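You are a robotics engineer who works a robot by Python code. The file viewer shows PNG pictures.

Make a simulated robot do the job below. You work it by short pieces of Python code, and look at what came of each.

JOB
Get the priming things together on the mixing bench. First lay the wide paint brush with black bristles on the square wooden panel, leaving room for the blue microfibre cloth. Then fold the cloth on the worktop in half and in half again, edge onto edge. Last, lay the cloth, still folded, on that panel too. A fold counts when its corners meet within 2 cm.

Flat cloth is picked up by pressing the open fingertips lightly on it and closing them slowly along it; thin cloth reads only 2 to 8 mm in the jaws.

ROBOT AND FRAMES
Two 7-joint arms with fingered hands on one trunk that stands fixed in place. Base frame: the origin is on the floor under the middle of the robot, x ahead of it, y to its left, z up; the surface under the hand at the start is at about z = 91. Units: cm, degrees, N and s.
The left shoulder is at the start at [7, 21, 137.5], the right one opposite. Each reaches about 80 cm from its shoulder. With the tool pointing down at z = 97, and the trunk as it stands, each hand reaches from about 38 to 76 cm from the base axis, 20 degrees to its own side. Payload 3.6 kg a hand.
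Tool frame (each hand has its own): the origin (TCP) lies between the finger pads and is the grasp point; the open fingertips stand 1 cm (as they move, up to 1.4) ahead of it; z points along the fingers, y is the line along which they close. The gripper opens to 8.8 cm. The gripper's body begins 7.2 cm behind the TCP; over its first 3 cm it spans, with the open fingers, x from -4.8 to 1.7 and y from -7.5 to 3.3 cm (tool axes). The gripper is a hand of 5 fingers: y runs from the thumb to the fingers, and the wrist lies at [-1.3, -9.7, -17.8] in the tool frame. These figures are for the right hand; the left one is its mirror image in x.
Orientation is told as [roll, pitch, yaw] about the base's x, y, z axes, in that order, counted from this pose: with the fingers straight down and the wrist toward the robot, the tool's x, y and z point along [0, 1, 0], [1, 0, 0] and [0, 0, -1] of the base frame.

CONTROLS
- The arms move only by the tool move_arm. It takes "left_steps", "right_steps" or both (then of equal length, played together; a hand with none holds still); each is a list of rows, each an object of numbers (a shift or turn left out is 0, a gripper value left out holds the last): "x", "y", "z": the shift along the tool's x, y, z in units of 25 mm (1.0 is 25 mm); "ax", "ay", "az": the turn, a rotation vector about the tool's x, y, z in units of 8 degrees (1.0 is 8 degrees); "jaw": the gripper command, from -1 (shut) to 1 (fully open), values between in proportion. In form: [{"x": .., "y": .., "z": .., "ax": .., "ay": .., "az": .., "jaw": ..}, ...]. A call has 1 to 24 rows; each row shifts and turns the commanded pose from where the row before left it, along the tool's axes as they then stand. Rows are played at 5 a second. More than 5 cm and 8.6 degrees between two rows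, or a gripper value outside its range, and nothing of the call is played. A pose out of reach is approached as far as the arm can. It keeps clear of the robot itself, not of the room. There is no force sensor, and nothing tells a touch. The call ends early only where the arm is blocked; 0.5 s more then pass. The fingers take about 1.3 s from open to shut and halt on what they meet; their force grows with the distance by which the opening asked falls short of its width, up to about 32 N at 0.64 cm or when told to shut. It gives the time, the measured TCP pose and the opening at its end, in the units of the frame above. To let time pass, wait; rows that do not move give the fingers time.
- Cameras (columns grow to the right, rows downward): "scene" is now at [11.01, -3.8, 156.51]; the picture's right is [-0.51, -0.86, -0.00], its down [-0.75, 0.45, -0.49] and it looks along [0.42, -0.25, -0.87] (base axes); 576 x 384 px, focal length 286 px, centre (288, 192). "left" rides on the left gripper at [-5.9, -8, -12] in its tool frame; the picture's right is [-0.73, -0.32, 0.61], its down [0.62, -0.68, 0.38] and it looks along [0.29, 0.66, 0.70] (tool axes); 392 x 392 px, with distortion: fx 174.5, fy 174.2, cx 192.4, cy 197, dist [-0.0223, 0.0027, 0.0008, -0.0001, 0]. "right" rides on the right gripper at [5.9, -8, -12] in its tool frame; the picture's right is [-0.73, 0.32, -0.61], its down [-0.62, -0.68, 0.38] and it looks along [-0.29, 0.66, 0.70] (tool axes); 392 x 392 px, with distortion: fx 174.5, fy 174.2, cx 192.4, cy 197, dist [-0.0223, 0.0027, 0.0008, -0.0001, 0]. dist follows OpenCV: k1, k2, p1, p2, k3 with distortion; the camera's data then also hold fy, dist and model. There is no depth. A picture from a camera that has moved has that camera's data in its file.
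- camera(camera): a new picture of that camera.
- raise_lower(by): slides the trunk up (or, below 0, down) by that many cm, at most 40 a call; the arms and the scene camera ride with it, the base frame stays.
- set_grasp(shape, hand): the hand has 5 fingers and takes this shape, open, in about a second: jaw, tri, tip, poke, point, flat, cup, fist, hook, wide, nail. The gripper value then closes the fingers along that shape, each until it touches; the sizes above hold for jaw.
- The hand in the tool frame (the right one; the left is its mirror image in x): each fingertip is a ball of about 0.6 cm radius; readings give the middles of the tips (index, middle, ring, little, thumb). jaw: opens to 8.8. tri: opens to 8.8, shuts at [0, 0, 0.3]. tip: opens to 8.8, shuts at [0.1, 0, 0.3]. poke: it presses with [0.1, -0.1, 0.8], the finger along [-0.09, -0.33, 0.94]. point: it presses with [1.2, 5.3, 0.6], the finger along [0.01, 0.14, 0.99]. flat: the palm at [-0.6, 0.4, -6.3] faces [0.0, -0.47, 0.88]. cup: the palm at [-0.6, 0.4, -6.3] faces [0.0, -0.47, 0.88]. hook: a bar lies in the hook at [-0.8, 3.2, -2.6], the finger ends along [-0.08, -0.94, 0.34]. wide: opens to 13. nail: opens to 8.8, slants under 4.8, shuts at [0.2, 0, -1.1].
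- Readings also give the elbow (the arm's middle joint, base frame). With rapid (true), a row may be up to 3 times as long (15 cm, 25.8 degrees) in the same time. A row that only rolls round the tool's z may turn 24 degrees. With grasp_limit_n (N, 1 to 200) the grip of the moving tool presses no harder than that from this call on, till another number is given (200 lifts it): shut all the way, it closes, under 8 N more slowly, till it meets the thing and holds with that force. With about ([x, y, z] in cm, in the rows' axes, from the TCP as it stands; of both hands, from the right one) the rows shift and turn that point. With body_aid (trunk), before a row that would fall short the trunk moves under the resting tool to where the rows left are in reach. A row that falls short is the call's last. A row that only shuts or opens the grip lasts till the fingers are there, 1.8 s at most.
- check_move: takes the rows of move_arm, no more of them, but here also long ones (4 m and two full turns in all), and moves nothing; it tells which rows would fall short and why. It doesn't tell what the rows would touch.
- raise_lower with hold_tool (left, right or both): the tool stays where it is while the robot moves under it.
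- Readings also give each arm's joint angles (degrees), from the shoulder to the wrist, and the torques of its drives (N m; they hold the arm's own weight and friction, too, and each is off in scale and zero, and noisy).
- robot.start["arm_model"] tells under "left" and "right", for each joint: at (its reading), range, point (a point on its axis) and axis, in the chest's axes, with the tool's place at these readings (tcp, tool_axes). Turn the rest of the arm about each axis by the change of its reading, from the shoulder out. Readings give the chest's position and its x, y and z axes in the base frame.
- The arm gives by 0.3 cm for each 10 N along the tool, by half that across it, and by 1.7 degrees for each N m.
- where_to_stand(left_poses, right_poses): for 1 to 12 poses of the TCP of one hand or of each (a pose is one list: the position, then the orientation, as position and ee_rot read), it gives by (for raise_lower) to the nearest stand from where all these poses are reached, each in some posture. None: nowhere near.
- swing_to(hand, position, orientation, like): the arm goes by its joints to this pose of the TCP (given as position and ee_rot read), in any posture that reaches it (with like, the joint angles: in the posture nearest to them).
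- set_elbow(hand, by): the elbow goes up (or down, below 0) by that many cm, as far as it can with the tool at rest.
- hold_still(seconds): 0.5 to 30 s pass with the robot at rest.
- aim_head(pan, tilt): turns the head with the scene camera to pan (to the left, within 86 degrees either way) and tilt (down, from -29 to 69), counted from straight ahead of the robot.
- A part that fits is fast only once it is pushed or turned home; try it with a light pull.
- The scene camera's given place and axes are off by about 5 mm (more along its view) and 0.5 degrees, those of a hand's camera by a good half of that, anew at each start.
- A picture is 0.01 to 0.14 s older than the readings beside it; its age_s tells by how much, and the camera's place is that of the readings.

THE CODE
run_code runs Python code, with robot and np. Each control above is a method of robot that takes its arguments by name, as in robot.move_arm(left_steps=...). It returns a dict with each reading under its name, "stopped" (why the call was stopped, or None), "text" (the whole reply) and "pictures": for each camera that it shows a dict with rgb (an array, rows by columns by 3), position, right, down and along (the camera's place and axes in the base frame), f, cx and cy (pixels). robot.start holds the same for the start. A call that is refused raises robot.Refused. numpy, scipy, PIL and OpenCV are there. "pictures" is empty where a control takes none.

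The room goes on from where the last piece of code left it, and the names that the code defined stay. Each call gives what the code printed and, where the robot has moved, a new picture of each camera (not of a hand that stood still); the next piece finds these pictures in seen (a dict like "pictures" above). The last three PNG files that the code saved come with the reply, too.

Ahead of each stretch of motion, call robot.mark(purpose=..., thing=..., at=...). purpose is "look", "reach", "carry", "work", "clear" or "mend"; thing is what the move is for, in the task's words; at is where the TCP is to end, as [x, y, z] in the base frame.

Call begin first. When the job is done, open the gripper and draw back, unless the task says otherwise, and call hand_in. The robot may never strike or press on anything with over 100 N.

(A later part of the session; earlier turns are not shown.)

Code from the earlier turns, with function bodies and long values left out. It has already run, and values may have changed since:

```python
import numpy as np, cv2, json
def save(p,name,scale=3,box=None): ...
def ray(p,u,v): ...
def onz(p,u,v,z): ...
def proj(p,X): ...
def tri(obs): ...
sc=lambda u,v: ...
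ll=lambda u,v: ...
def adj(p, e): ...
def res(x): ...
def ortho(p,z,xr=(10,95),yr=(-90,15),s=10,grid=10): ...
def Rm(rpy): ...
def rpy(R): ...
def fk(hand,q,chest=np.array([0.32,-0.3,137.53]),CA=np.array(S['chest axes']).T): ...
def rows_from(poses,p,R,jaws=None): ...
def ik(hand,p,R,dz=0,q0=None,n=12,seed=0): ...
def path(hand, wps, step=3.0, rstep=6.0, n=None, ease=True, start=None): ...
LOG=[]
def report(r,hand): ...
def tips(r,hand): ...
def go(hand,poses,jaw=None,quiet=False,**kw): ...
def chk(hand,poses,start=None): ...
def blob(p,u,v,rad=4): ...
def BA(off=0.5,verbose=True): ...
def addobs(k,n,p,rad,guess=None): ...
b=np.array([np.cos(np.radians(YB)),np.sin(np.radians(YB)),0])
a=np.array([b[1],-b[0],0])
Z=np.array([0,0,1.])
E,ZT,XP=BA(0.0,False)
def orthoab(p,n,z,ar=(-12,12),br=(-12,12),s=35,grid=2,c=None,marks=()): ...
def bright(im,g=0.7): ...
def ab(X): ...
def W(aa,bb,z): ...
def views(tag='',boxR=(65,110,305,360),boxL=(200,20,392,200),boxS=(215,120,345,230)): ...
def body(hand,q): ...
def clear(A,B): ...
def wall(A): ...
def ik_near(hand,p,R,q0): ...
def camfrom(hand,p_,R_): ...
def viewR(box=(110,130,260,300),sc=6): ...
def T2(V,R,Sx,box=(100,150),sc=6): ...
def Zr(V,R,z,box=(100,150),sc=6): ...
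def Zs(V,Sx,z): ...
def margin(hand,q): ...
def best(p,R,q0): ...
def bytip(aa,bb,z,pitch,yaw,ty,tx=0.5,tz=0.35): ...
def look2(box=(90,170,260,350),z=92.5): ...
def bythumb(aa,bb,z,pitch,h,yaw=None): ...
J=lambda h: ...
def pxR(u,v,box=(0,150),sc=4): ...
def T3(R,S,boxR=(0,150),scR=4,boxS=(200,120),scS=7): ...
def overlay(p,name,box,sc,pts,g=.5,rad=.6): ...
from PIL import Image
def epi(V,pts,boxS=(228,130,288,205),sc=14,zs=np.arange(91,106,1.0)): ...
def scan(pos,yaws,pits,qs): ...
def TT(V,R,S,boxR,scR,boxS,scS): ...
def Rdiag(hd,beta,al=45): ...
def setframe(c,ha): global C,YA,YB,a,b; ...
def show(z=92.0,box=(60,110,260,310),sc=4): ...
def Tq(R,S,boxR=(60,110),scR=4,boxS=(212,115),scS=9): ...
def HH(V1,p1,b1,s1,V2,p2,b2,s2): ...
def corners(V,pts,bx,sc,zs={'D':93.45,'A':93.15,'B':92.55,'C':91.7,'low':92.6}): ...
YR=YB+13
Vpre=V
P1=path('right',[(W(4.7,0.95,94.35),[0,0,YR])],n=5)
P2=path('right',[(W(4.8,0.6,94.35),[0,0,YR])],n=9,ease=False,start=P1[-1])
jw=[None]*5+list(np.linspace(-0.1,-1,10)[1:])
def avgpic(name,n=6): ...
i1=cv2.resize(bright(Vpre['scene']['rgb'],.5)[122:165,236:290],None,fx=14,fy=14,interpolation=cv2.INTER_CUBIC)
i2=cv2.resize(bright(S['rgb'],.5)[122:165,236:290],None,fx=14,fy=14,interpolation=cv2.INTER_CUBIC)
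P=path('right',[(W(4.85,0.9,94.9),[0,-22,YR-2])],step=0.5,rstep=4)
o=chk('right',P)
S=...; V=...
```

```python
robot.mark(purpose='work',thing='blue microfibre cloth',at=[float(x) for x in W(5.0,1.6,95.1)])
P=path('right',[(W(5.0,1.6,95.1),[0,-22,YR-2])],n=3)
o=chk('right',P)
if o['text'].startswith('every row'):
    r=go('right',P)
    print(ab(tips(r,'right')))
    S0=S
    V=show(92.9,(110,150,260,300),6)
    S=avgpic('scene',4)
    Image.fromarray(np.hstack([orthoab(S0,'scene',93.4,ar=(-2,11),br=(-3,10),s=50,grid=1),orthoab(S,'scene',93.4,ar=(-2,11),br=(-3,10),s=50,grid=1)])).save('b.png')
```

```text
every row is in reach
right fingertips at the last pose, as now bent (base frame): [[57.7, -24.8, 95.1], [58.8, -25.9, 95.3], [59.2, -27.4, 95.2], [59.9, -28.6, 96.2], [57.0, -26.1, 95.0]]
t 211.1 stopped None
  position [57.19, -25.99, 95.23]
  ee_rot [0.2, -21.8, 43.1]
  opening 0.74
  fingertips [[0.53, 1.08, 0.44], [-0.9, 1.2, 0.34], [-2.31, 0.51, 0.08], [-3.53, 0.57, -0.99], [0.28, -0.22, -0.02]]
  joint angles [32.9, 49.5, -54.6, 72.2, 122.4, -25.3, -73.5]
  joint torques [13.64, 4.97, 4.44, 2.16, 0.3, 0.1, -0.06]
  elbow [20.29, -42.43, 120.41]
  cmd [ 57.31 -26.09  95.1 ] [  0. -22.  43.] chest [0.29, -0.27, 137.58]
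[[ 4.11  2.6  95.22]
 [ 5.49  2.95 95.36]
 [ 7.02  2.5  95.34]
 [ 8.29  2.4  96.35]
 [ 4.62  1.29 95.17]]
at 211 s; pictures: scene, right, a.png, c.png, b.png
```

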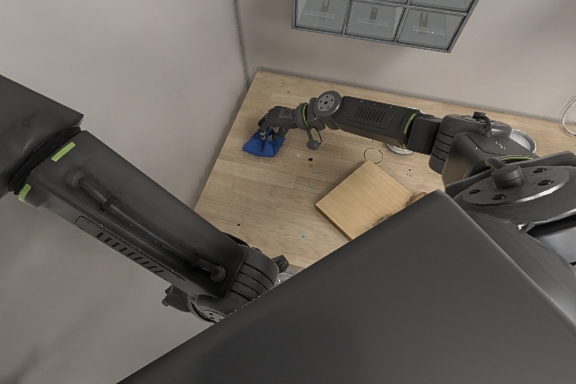

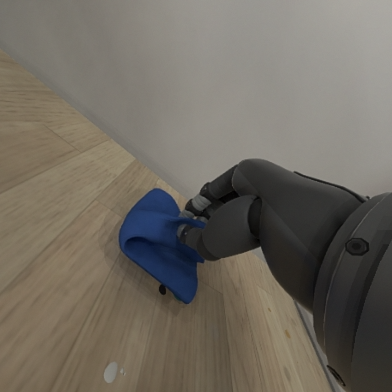

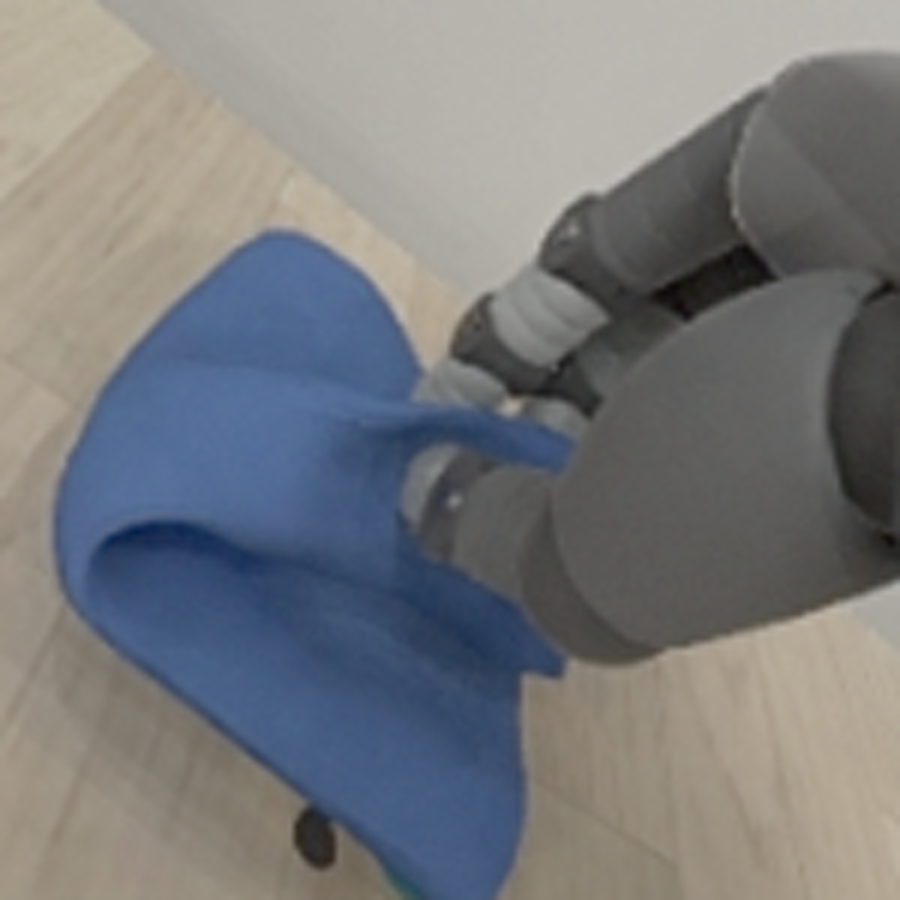

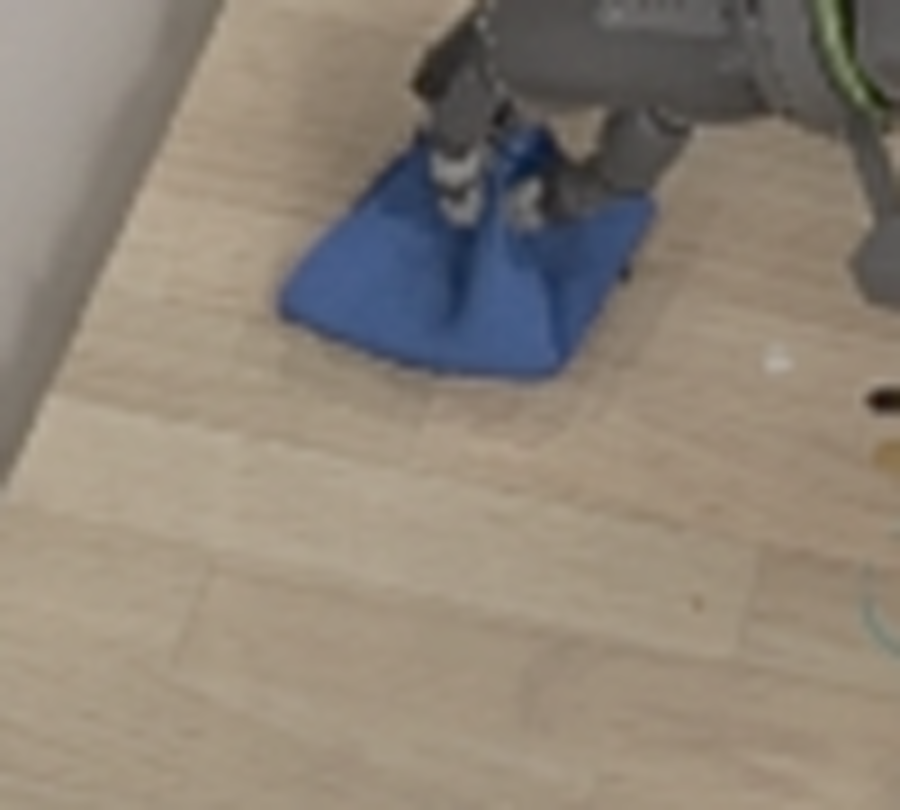

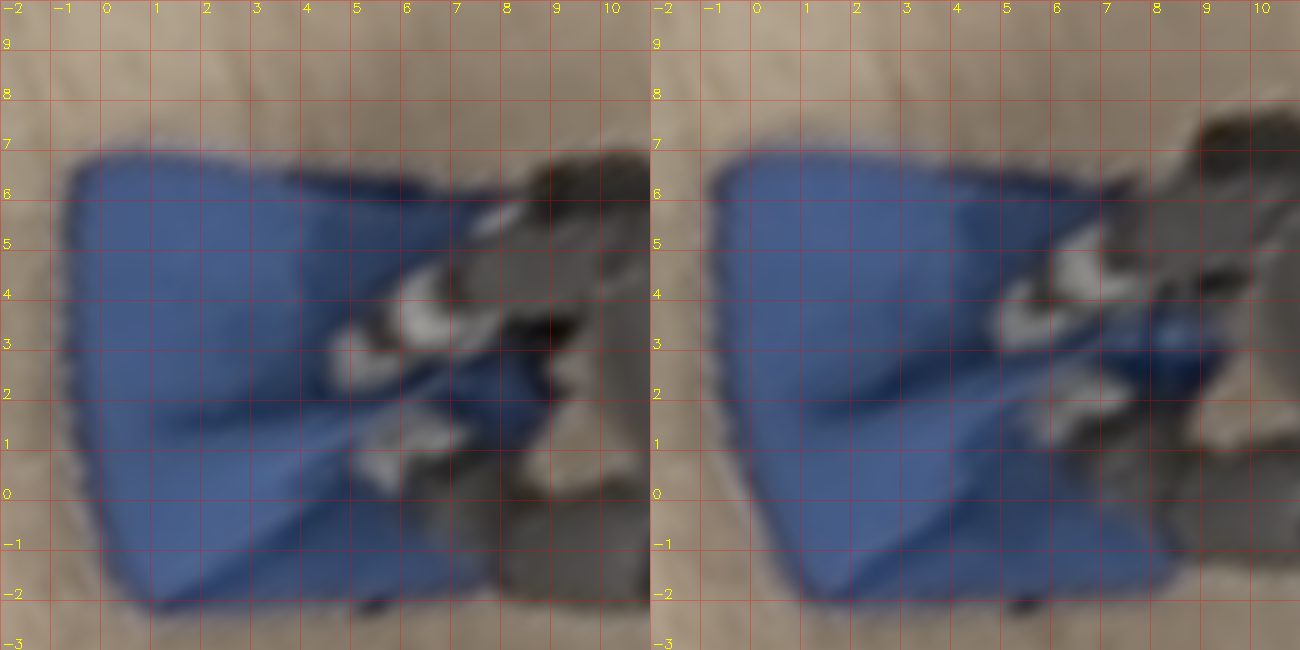

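```python
robot.mark(purpose='clear',thing='blue microfibre cloth',at=[float(x) for x in W(4.8,0.6,99.0)])
P0=path('right',[(W(4.85,0.95,94.6),[0,-18,YR-2])],n=3)
P1=path('right',[(W(4.85,0.9,94.75),[0,-12,YR-2])],n=5,ease=False,start=P0[-1])
P2=path('right',[(W(4.8,0.6,99.0),[0,-4,YR-4])],n=5,start=P1[-1])
o=chk('right',P0+P1+P2)
if o['text'].startswith('every row'):
    r=go('right',P0+P1+P2,jaw=[None]*3+[-0.8,-0.62,-0.45,-0.28,-0.1]+[None]*5)
    print(ab(tips(r,'right')))
    V=show(92.9,(100,160,230,290),7)
    S=avgpic('scene',4)
    Image.fromarray(np.hstack([orthoab(V['right'],'right',93.4,ar=(-2,11),br=(-3,10),s=50,grid=1),orthoab(S,'scene',93.4,ar=(-2,11),br=(-3,10),s=50,grid=1)])).save('b.png')
```

```text
every row is in reach
right fingertips at the last pose, as now bent (base frame): [[56.8, -25.2, 98.7], [57.9, -26.3, 98.8], [58.2, -27.8, 98.9], [59.1, -28.8, 100.0], [56.0, -26.5, 99.0]]
t 214.1 stopped None
  position [56.26, -26.46, 98.92]
  ee_rot [0.2, -4.1, 40.9]
  opening 3.82
  fingertips [[0.58, 2.48, 0.33], [-1.02, 2.56, 0.27], [-2.31, 2.64, 0.02], [-3.6, 2.74, -0.97], [0.03, -2.57, 0.22]]
  joint angles [58.4, 56.1, -83.2, 83.1, 90.9, -29.2, -23.7]
  joint torques [15.44, 3.55, 5.09, 1.57, 0.19, 0.28, -0.07]
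  elbow [23.81, -44.71, 127.54]
  cmd [ 56.35 -26.45  99.  ] [ 0. -4. 41.] chest [0.37, -0.28, 137.37]
[[  3.8    2.89  98.77]
 [  5.37   3.22  98.83]
 [  6.63   3.48  99.08]
 [  7.9    3.71 100.07]
 [  5.12  -2.    98.52]]
at 214 s; pictures: scene, right, a.png, c.png, b.png
```

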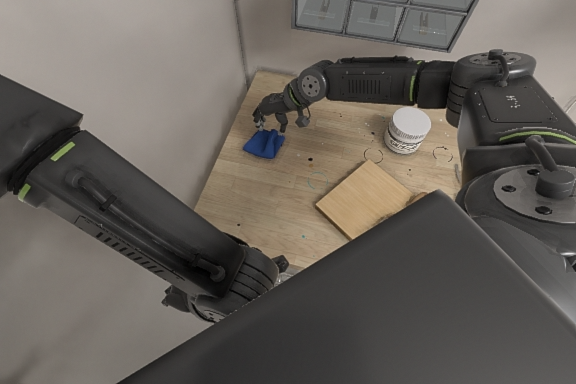

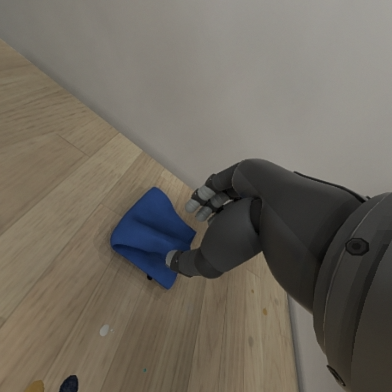

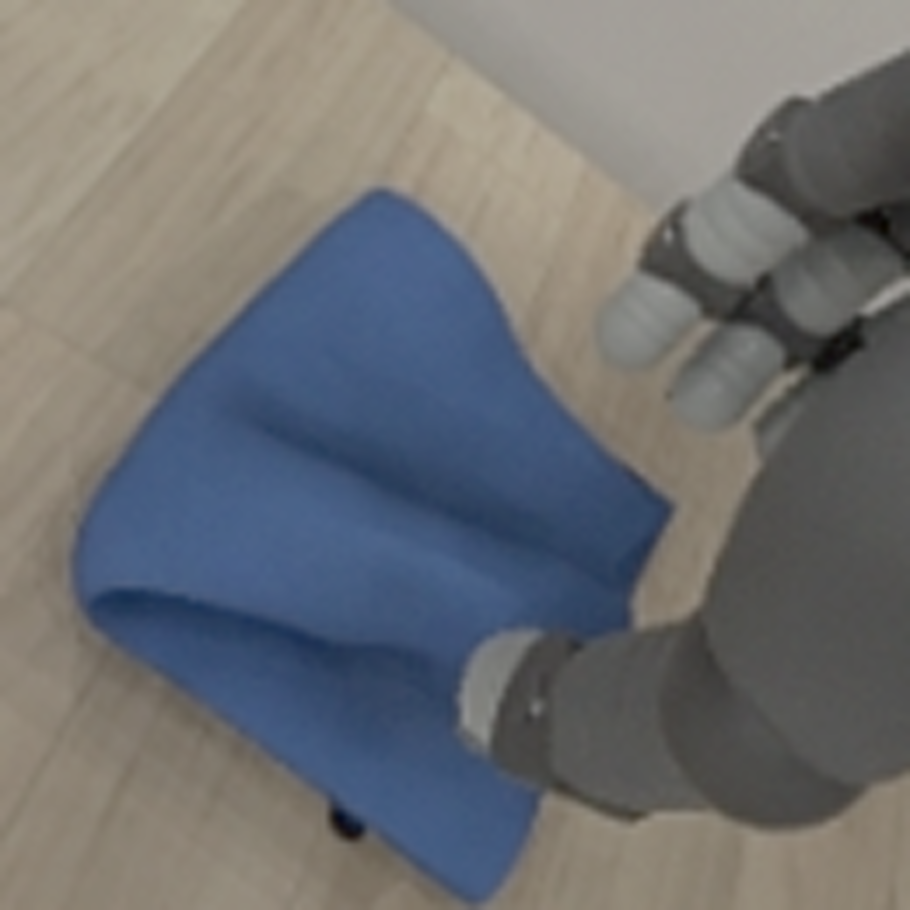

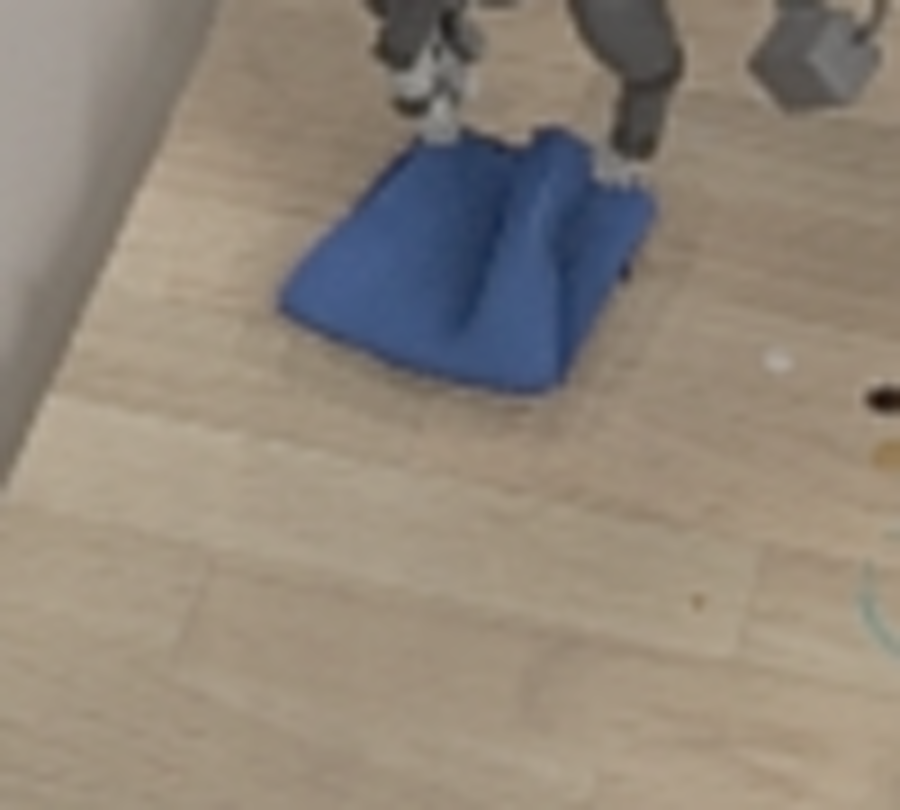

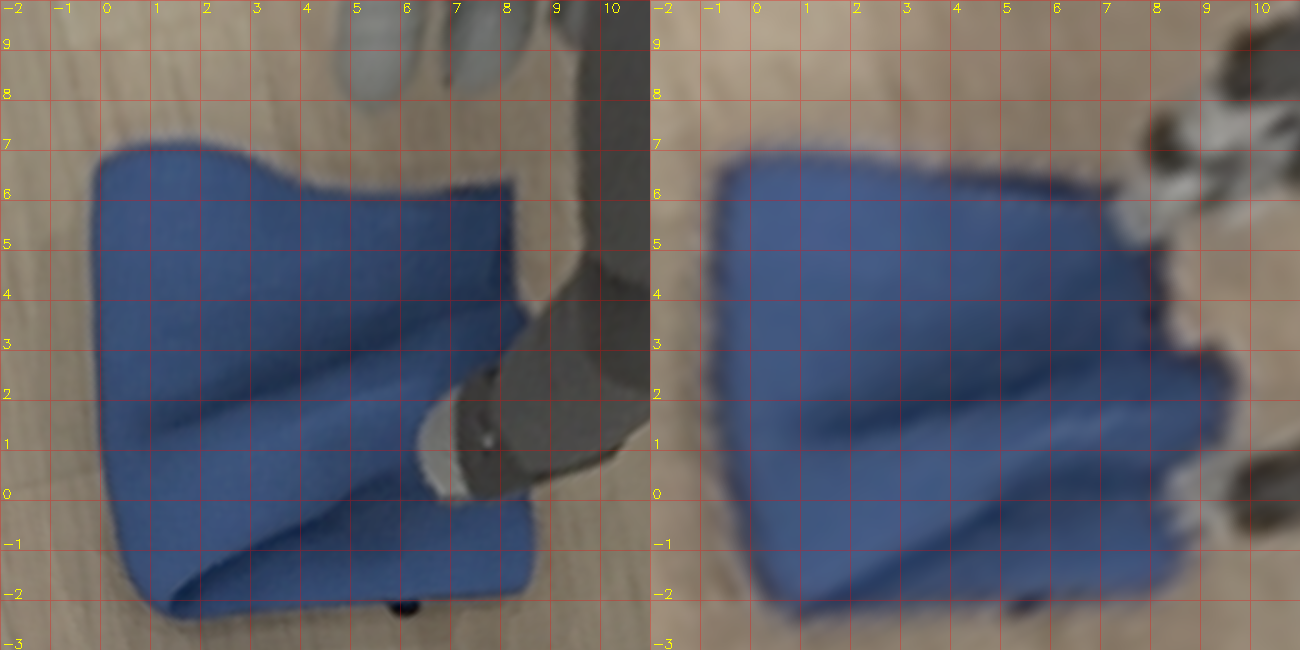

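```python
Vlow=V
robot.mark(purpose='look',thing='blue microfibre cloth',at=[float(x) for x in W(11,7.5,99.5)])
P=path('right',[(W(11,7.5,99.5),[0,20,YR-2])],step=1.6,rstep=5)
o=chk('right',P)
if o['text'].startswith('every row'):
    r=go('right',P)
    V=show(92.9,(60,170,210,320),6)
    V['right']=avgpic('right',4);V['scene']=avgpic('scene',4)
    save(bright(V['right']['rgb'],.45),'a.png',6,(60,170,210,320))
    Image.fromarray(np.hstack([orthoab(V['right'],'right',92.6,ar=(-2,11),br=(-3,10),s=50,grid=1),orthoab(V['scene'],'scene',93.4,ar=(-2,11),br=(-3,10),s=50,grid=1)])).save('b.png')
    print('cam',ab(V['right']['position']))
```

```text
right hand would fall short: row 8 (row 8: the arm is stretched; short by 0.3 cm and 1.0 degrees; the last pose is in reach with the trunk moved by -5.0 cm; with body_aid the robot looks for a place from which the rows are in reach)
right fingertips at the last pose, as now bent (base frame): [[66.8, -26.1, 98.4], [67.8, -27.2, 98.3], [68.8, -28.0, 98.6], [70.1, -28.6, 99.5], [63.7, -29.7, 100.2]]
at 214 s; pictures: scene
```

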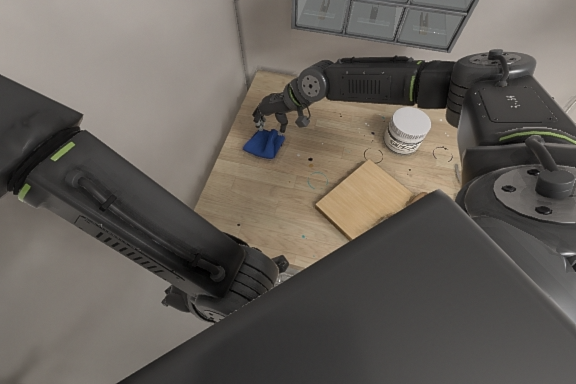

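```python
robot.mark(purpose='look',thing='blue microfibre cloth',at=[float(x) for x in W(10.8,6.5,99.8)])
P=path('right',[(W(10.8,6.5,99.8),[0,16,YR-10])],step=1.6,rstep=5)
o=chk('right',P)
if o['text'].startswith('every row'):
    r=go('right',P)
    V=show(92.9,(60,170,210,320),6)
    V['right']=avgpic('right',4);V['scene']=avgpic('scene',4)
    save(bright(V['right']['rgb'],.45),'a.png',6,(60,170,210,320))
    Image.fromarray(np.hstack([orthoab(V['right'],'right',92.6,ar=(-2,11),br=(-3,10),s=50,grid=1),orthoab(V['scene'],'scene',93.4,ar=(-2,11),br=(-3,10),s=50,grid=1)])).save('b.png')
    print('cam',ab(V['right']['position']))
```

```text
every row is in reach
right fingertips at the last pose, as now bent (base frame): [[66.2, -26.6, 98.8], [67.0, -27.9, 98.8], [67.9, -28.8, 99.1], [69.0, -29.6, 100.0], [62.4, -29.8, 100.3]]
t 216.2 stopped None
  position [64.83, -28.34, 99.84]
  ee_rot [0.2, 16.0, 35.1]
  opening 3.85
  fingertips [[0.58, 2.48, 0.33], [-1.02, 2.56, 0.27], [-2.31, 2.64, 0.02], [-3.6, 2.74, -0.97], [0.03, -2.57, 0.22]]
  joint angles [70.3, 29.9, -85.2, 39.7, 93.8, -54.7, -29.7]
  joint torques [19.39, 0.63, 3.53, -0.24, 0.2, 0.09, -0.05]
  elbow [33.52, -33.7, 128.45]
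  cmd [ 64.54 -28.41  99.8 ] [-0. 16. 35.] chest [0.48, -0.19, 137.59]
cam [  5.11   1.87 113.47]
at 216 s; pictures: scene, right, c.png, a.png, b.png
```

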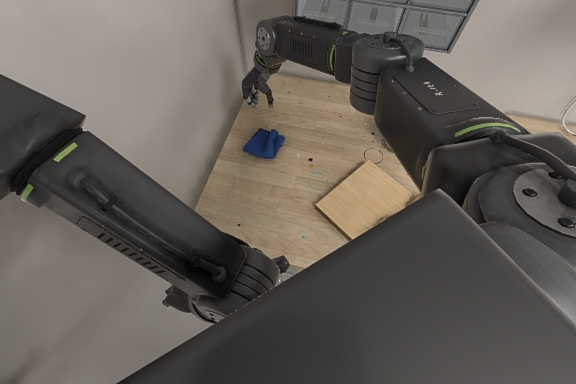

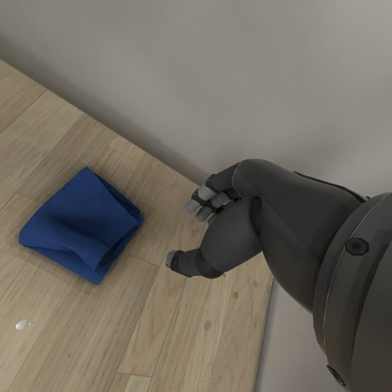

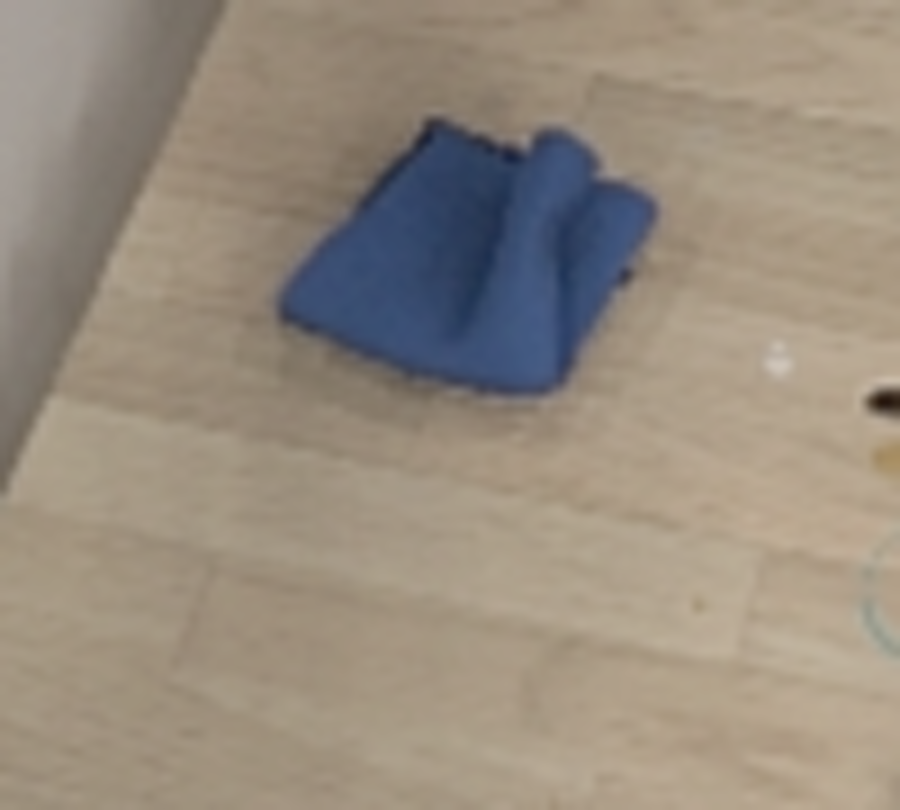

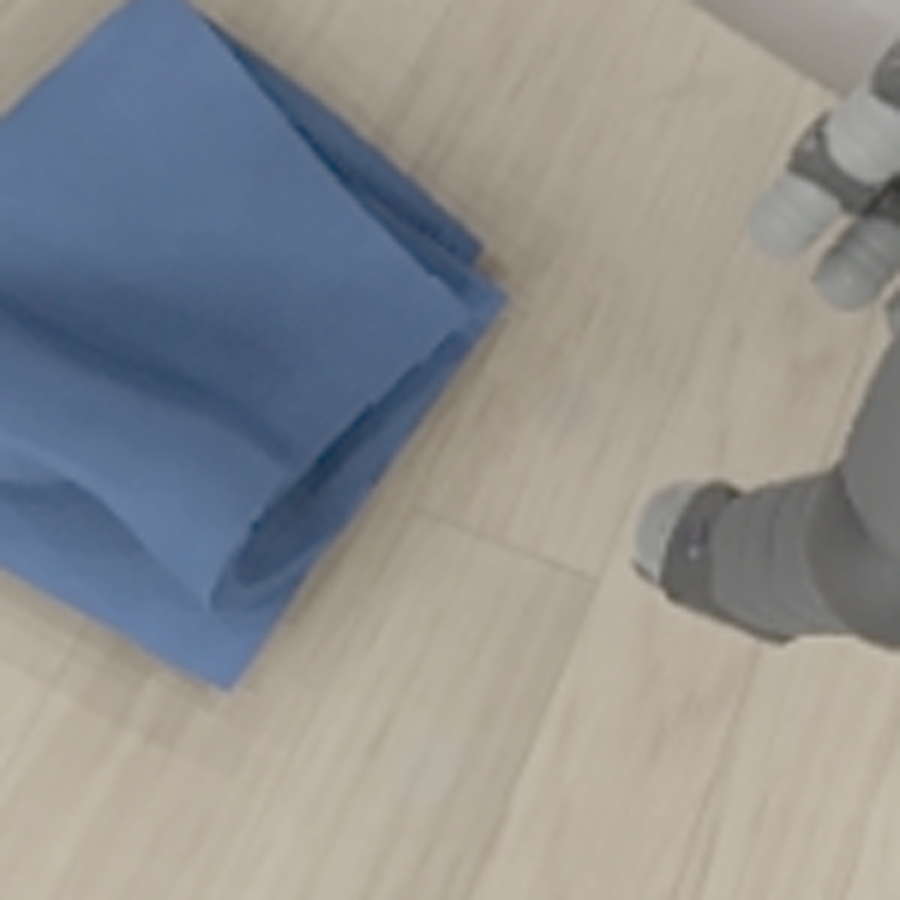

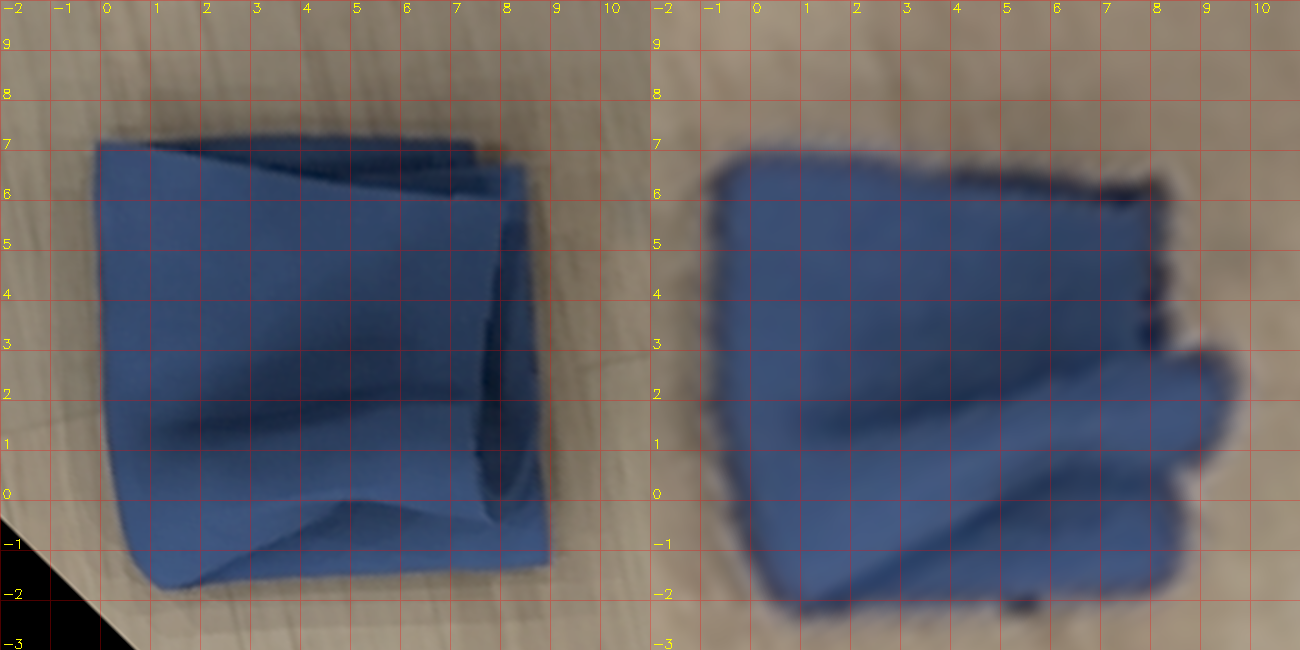

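```python
import inspect
V={n:avgpic(n,6) for n in ('right','scene')}
save(bright(V['right']['rgb'],.6),'a.png',3)
save(bright(V['scene']['rgb']),'c.png',2)
Image.fromarray(ortho(adj(V['scene'],E['scene']),93.4,xr=(10,75),yr=(-65,-5),s=16,grid=5)).save('b.png')
```

```text
at 216 s; pictures: a.png, c.png, b.png
```

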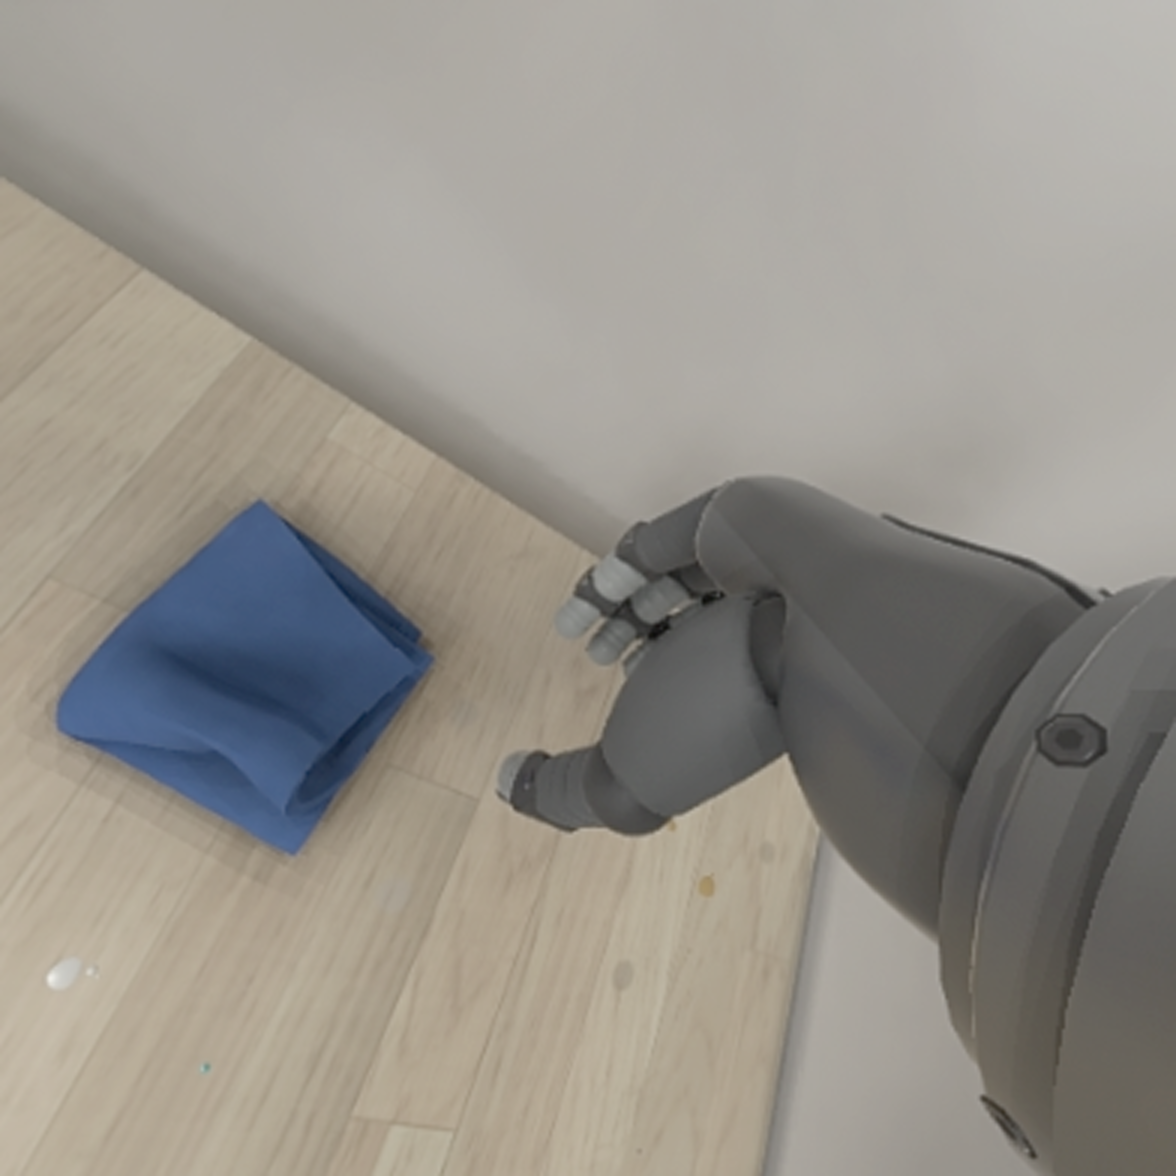

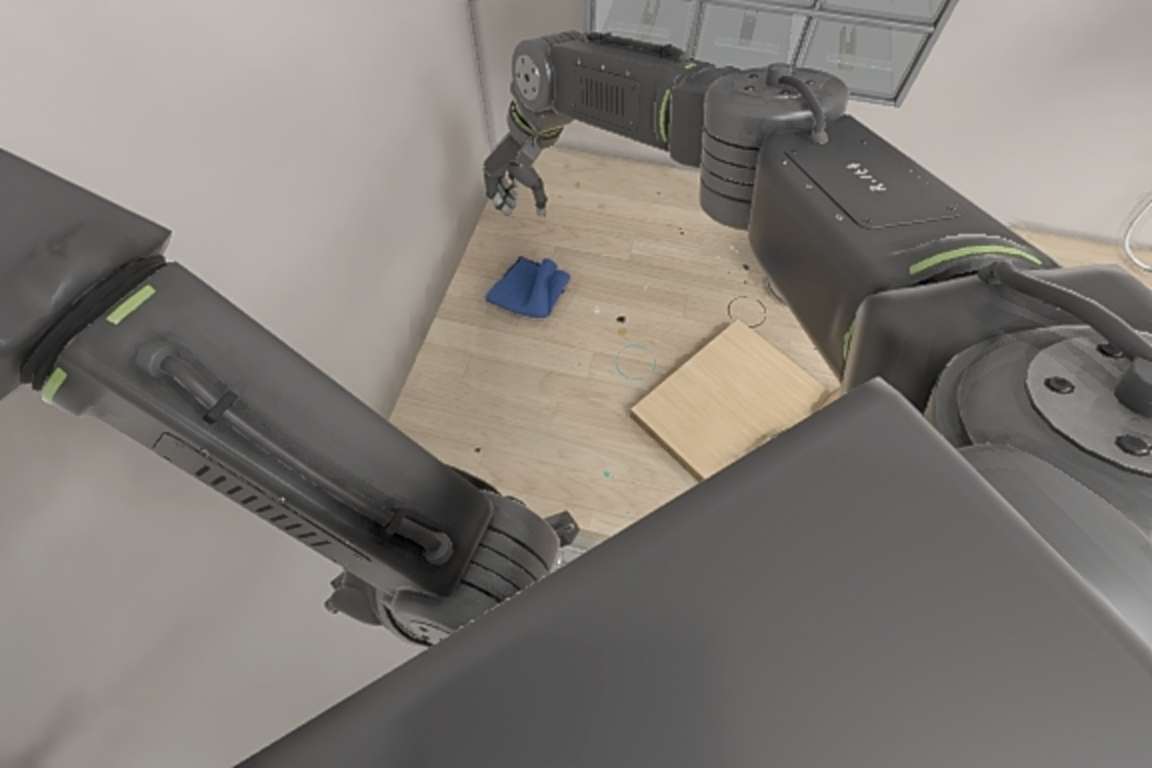

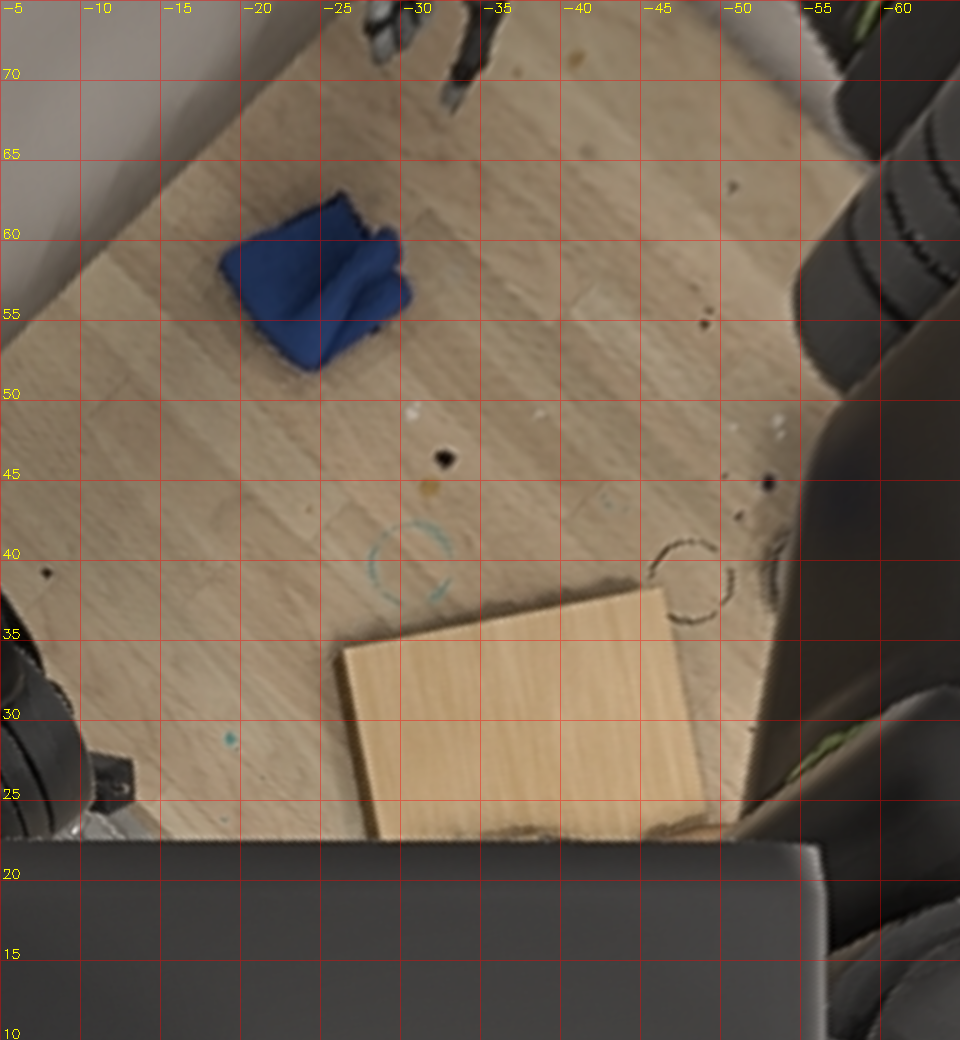

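```python
save(bright(V['right']['rgb'],.6),'a.png',8,(10,155,160,295))
save(bright(V['scene']['rgb']),'c.png',14,(232,118,296,170))
Image.fromarray(np.hstack([orthoab(V['right'],'right',92.5,ar=(-4,13),br=(-6,11),s=36),orthoab(V['scene'],'scene',92.5,ar=(-4,13),br=(-6,11),s=36)])).save('b.png')
print(ab(V['right']['position']),ab(V['scene']['position']))
```

```text
[  5.11   1.87 113.47] [-38.39 -25.6  156.57]
at 216 s; pictures: a.png, c.png, b.png
```

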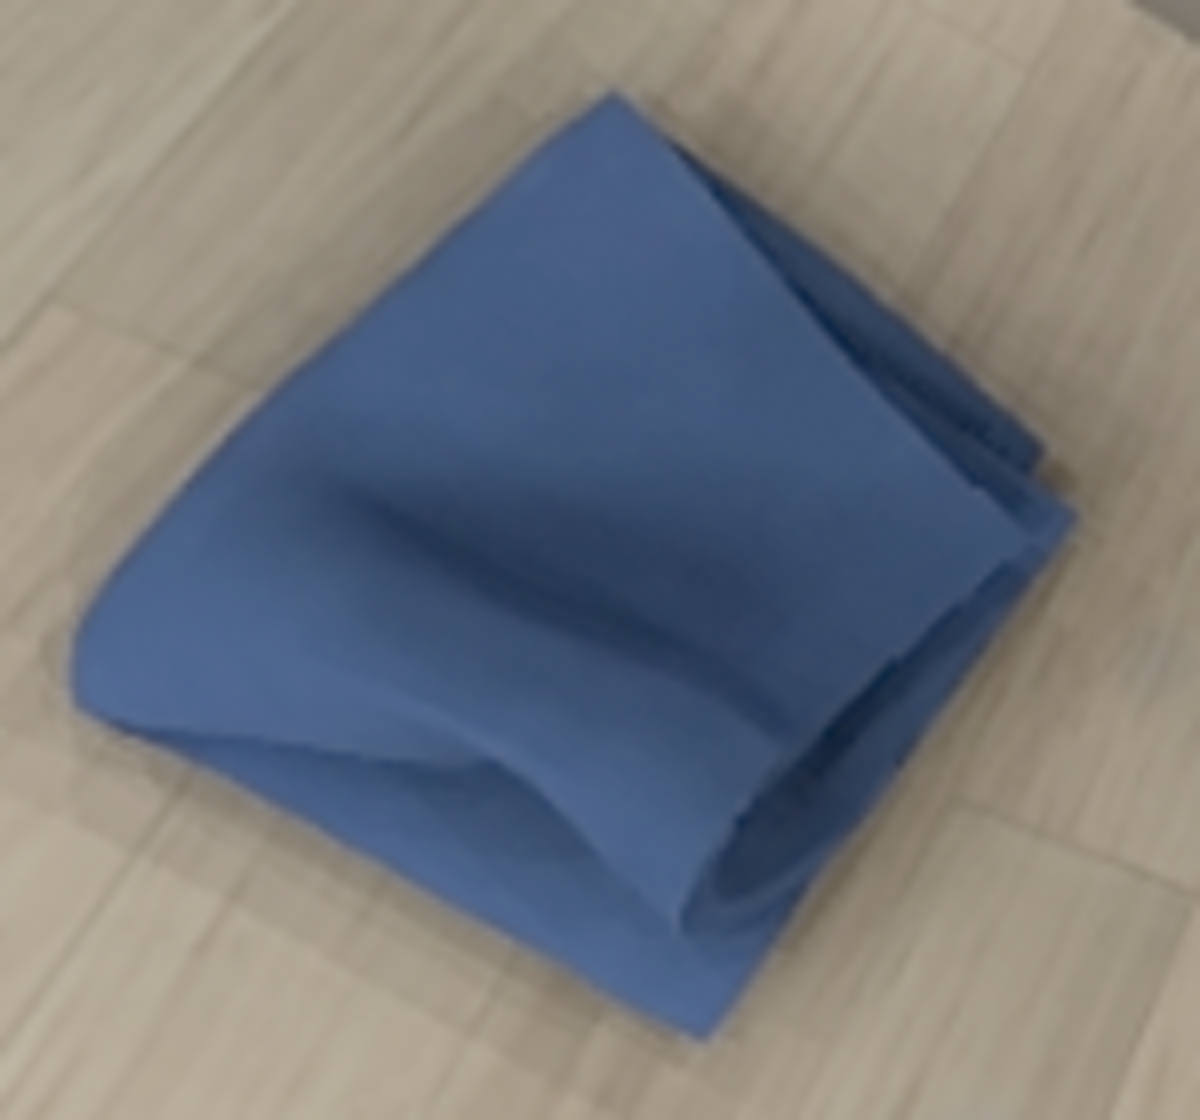

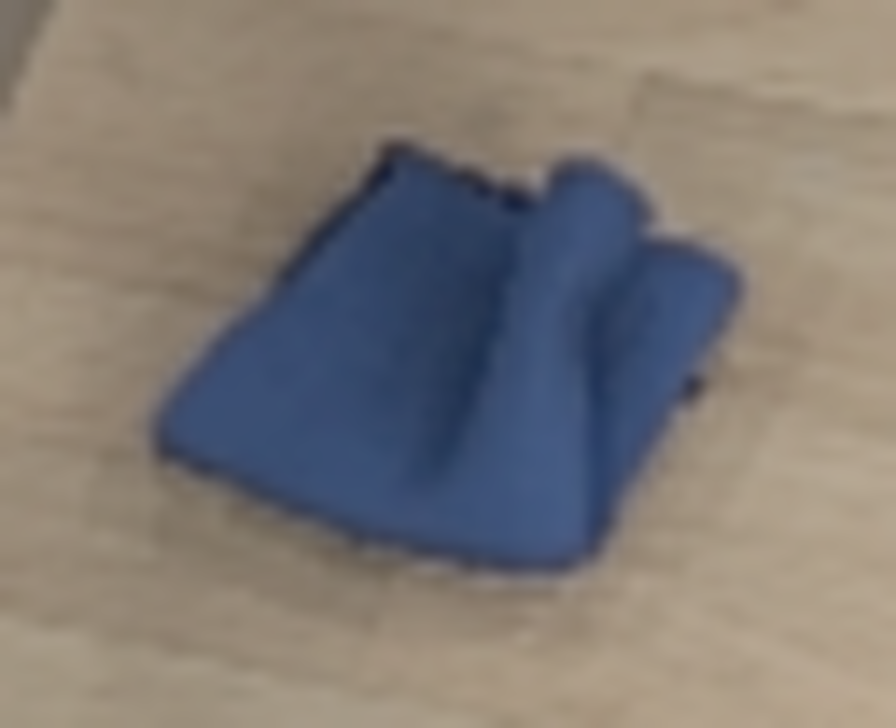

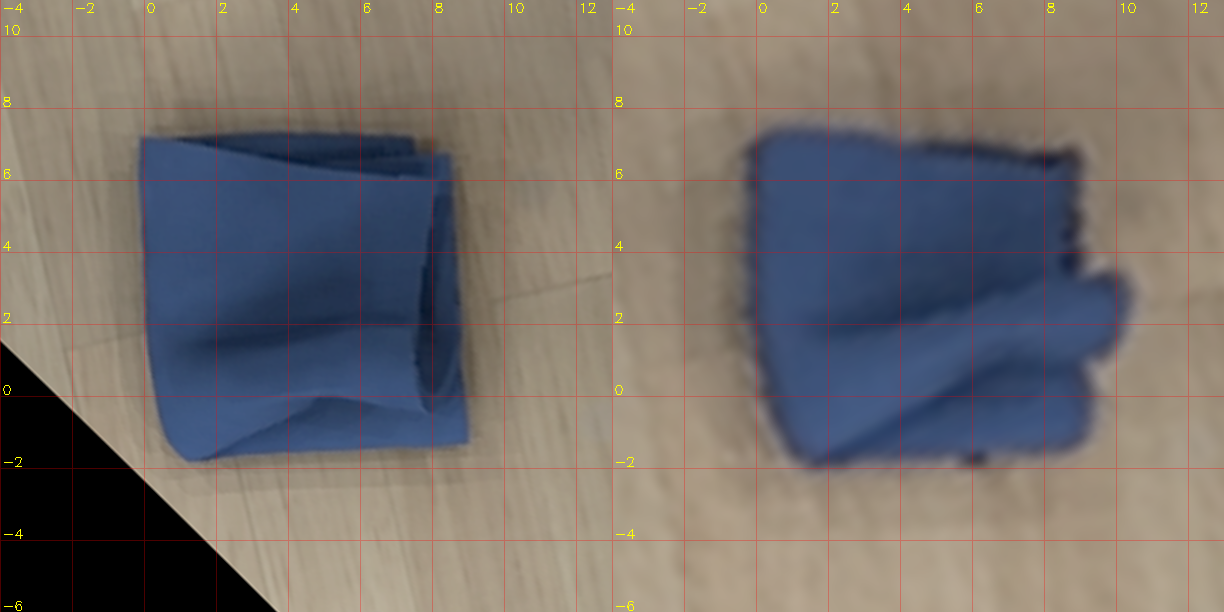

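```python
for h,j,c,r in LOG[-22:]:
    T=ab(tips(r,h))
    print(r['time_s'],h,round(j,2),'op',r[h+'_opening'],'tcp',ab(c[0]),rpy(c[1]).round(0),'idx',T[0],'mid',T[1],'th',T[4])
print(r['right_joint angles'],r['right_fingertips'])
```

```text
163.5 right 0.32 op 5.58 tcp [ 0.45  4.1  92.42] [ -6.  -2. -60.] idx [ 3.8   4.57 92.41] mid [ 3.83  3.29 92.52] th [-3.24  4.41 92.34]
166.5 right 0.95 op 7.98 tcp [ 1.5   4.95 92.26] [ -6.  -2. -56.] idx [ 5.99  5.59 92.13] mid [ 6.38  4.25 92.32] th [-3.45  5.14 92.21]
168.3 right 0.55 op 7.27 tcp [ 0.5  4.7 95.8] [ -2.  -2. -52.] idx [ 4.17  5.47 95.45] mid [ 4.57  4.08 95.81] th [-3.7   4.08 95.42]
170.4 right -0.05 op 4.13 tcp [-6.75  3.8  94.2 ] [  0.  -5. -56.] idx [-4.12  4.49 94.25] mid [-4.01  3.11 94.11] th [-9.45  3.78 93.75]
174.0 right -1 op 1.16 tcp [-5.45  3.8  91.98] [  0.  -7. -56.] idx [-4.65  4.32 92.07] mid [-4.43  2.89 91.99] th [-6.25  3.83 92.09]
176.1 right -1 op 0.9 tcp [-3.6   3.75 96.  ] [  0.   4. -56.] idx [-2.63  4.28 95.5 ] mid [-2.61  2.92 95.55] th [-4.2   3.84 95.94]
178.5 right -1 op 0.6 tcp [ 2.2  3.5 96.8] [ -0.  33. -53.] idx [ 2.47  3.97 96.04] mid [ 2.6   2.53 96.12] th [ 1.56  3.56 97.01]
181.1 right -1 op 0.1 tcp [ 4.1   2.95 95.2 ] [ -0.  44. -48.] idx [ 4.24  3.63 94.41] mid [ 4.41  2.06 94.57] th [ 3.59  2.94 95.35]
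182.4 right -1 op 0.03 tcp [ 5.05  2.95 95.1 ] [  0.  44. -42.] idx [ 5.12  3.54 94.3 ] mid [ 5.46  2.11 94.49] th [ 4.55  2.89 95.28]
183.5 right -1 op 0.02 tcp [ 5.35  3.5  95.15] [ -0.  44. -42.] idx [ 5.24  4.24 94.19] mid [ 5.58  2.81 94.38] th [ 4.67  3.6  95.17]
188.4 right -0.45 op 2.49 tcp [11.3  3.8 98.2] [  0.  22. -34.] idx [12.36  4.94 97.44] mid [12.91  3.59 97.39] th [ 9.43  3.22 98.89]
192.0 right -0.45 op 2.49 tcp [  6.24   4.33 100.41] [   0.   43. -162.] idx [ 6.39  3.02 99.04] mid [ 4.99  3.43 99.01] th [  6.66   5.69 101.58]
194.2 right -0.45 op 2.49 tcp [ 5.67  1.69 96.95] [   0.   43. -162.] idx [ 5.74  0.34 95.59] mid [ 4.34  0.76 95.57] th [ 6.02  3.01 98.14]
195.3 right -0.45 op 2.49 tcp [ 5.77  0.84 96.8 ] [   0.   43. -162.] idx [ 6.02 -0.42 95.48] mid [ 4.62 -0.   95.46] th [ 6.3   2.25 98.03]
197.8 right -1 op 0.0 tcp [ 5.4   0.66 94.95] [   0.   43. -160.] idx [ 6.04  0.68 94.48] mid [ 4.63  1.03 94.63] th [ 5.57  1.21 95.19]
201.0 right -0.1 op 3.62 tcp [ 5.49 -0.17 99.52] [   0.   40. -164.] idx [ 5.5  -1.88 97.68] mid [ 4.21 -1.48 97.55] th [  6.09   1.99 100.97]
203.5 right -0.1 op 3.89 tcp [ 4.7  0.9 99.2] [ 0.  0. 45.] idx [ 3.73  3.24 98.86] mid [ 5.08  3.65 98.98] th [ 5.41 -1.8  98.99]
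208.0 right -1.0 op 1.14 tcp [ 4.8   0.6  94.35] [ 0.  0. 45.] idx [ 3.91  1.5  94.14] mid [ 5.31  1.96 94.15] th [ 4.49  0.27 94.4 ]
210.1 right -1.0 op 0.74 tcp [ 4.85  0.9  94.9 ] [ -0. -22.  43.] idx [ 4.09  1.92 94.92] mid [ 5.48  2.27 95.05] th [ 4.61  0.62 94.86]
211.1 right -1.0 op 0.74 tcp [ 5.   1.6 95.1] [  0. -22.  43.] idx [ 4.11  2.6  95.22] mid [ 5.49  2.95 95.36] th [ 4.62  1.29 95.17]
214.1 right -0.1 op 3.82 tcp [ 4.8  0.6 99. ] [ 0. -4. 41.] idx [ 3.8   2.89 98.77] mid [ 5.37  3.22 98.83] th [ 5.12 -2.   98.52]
216.2 right -0.1 op 3.85 tcp [10.8  6.5 99.8] [-0. 16. 35.] idx [10.19  9.05 98.84] mid [11.78  9.23 98.87] th [ 11.     4.26 100.34]
[70.3, 29.9, -85.2, 39.7, 93.8, -54.7, -29.7] [[0.58, 2.48, 0.33], [-1.02, 2.56, 0.27], [-2.31, 2.64, 0.02], [-3.6, 2.74, -0.97], [0.03, -2.57, 0.22]]
at 216 s; pictures: none, as the robot has not moved
```

```python
def anch(op,aa=4.8,bb=3.3,zf=92.8,zt=91.77,yaw=32,pitch=None):
    h=op/2+0.6
    if pitch is None: pitch=-np.degrees(np.arcsin((zf-zt+0.08)/(2*h)))
    return bytip(aa,bb,zf,pitch,yaw,h-0.03,0.55,0.33)
p1=anch(4.9)
print(ab(p1[0]),rpy(p1[1]))
pre=(p1[0]+Z*5.8+a*0.2+b*0.3,Rm([0,-5,32]))
mid=(p1[0]+Z*1.6+b*0.05,p1[1])
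app=path('right',[pre,mid],step=2.2,rstep=5)
for P,R in app: print(ab(P),rpy(R).round(0),ab(P+R@np.array([0,-3,.25])),ab(P+R@np.array([-2.3,3,.0])))
chk('right',app+[p1,anch(3.5),anch(2.2),anch(1.3),anch(1.3,zf=93.2,pitch=-10),anch(1.3,zf=93.2,pitch=12),anch(1.3,zf=93.2,pitch=-25),(np.array([46,-32,95.3]),Rm([0,-30,20])),(np.array([38,-36,95.5]),Rm([0,-30,11])),(np.array([31,-38.5,95.2]),Rm([0,-25,11])),(np.array([31,-38.5,95.2]),Rm([0,12,11]))])
```

```text
[ 5.35  0.27 92.57] [  0.         -10.48436542  32.        ]
[ 9.79  5.36 99.78] [-0. 13. 34.] [  9.91   2.39 100.2 ] [11.97  8.38 99.12]
[ 8.49  3.9  99.67] [-0.  9. 34.] [ 8.58  0.9  99.87] [10.71  6.93 99.23]
[ 7.19  2.43 99.43] [-0.  4. 33.] [ 7.23 -0.57 99.38] [ 9.44  5.46 99.22]
[ 6.16  1.27 99.03] [-0. -0. 32.] [ 6.17 -1.73 98.76] [ 8.44  4.28 99.06]
[ 5.6   0.63 98.51] [-0. -4. 32.] [ 5.6  -2.34 98.04] [ 7.9   3.62 98.73]
[ 5.45  0.44 97.44] [ 0. -7. 32.] [ 5.44 -2.51 96.82] [ 7.75  3.42 97.82]
[ 5.37  0.34 95.63] [ 0. -9. 32.] [ 5.37 -2.58 94.9 ] [ 7.67  3.3  96.11]
[ 5.35  0.32 94.17] [  0. -10.  32.] [ 5.35 -2.58 93.38] [ 7.65  3.27 94.72]
every row is in reach
right fingertips at the last pose, as now bent (base frame): [[33.3, -37.5, 94.4], [33.5, -39.0, 94.4], [33.9, -40.2, 94.6], [34.6, -41.4, 95.6], [28.5, -39.0, 95.5]]
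at 216 s; pictures: scene
```

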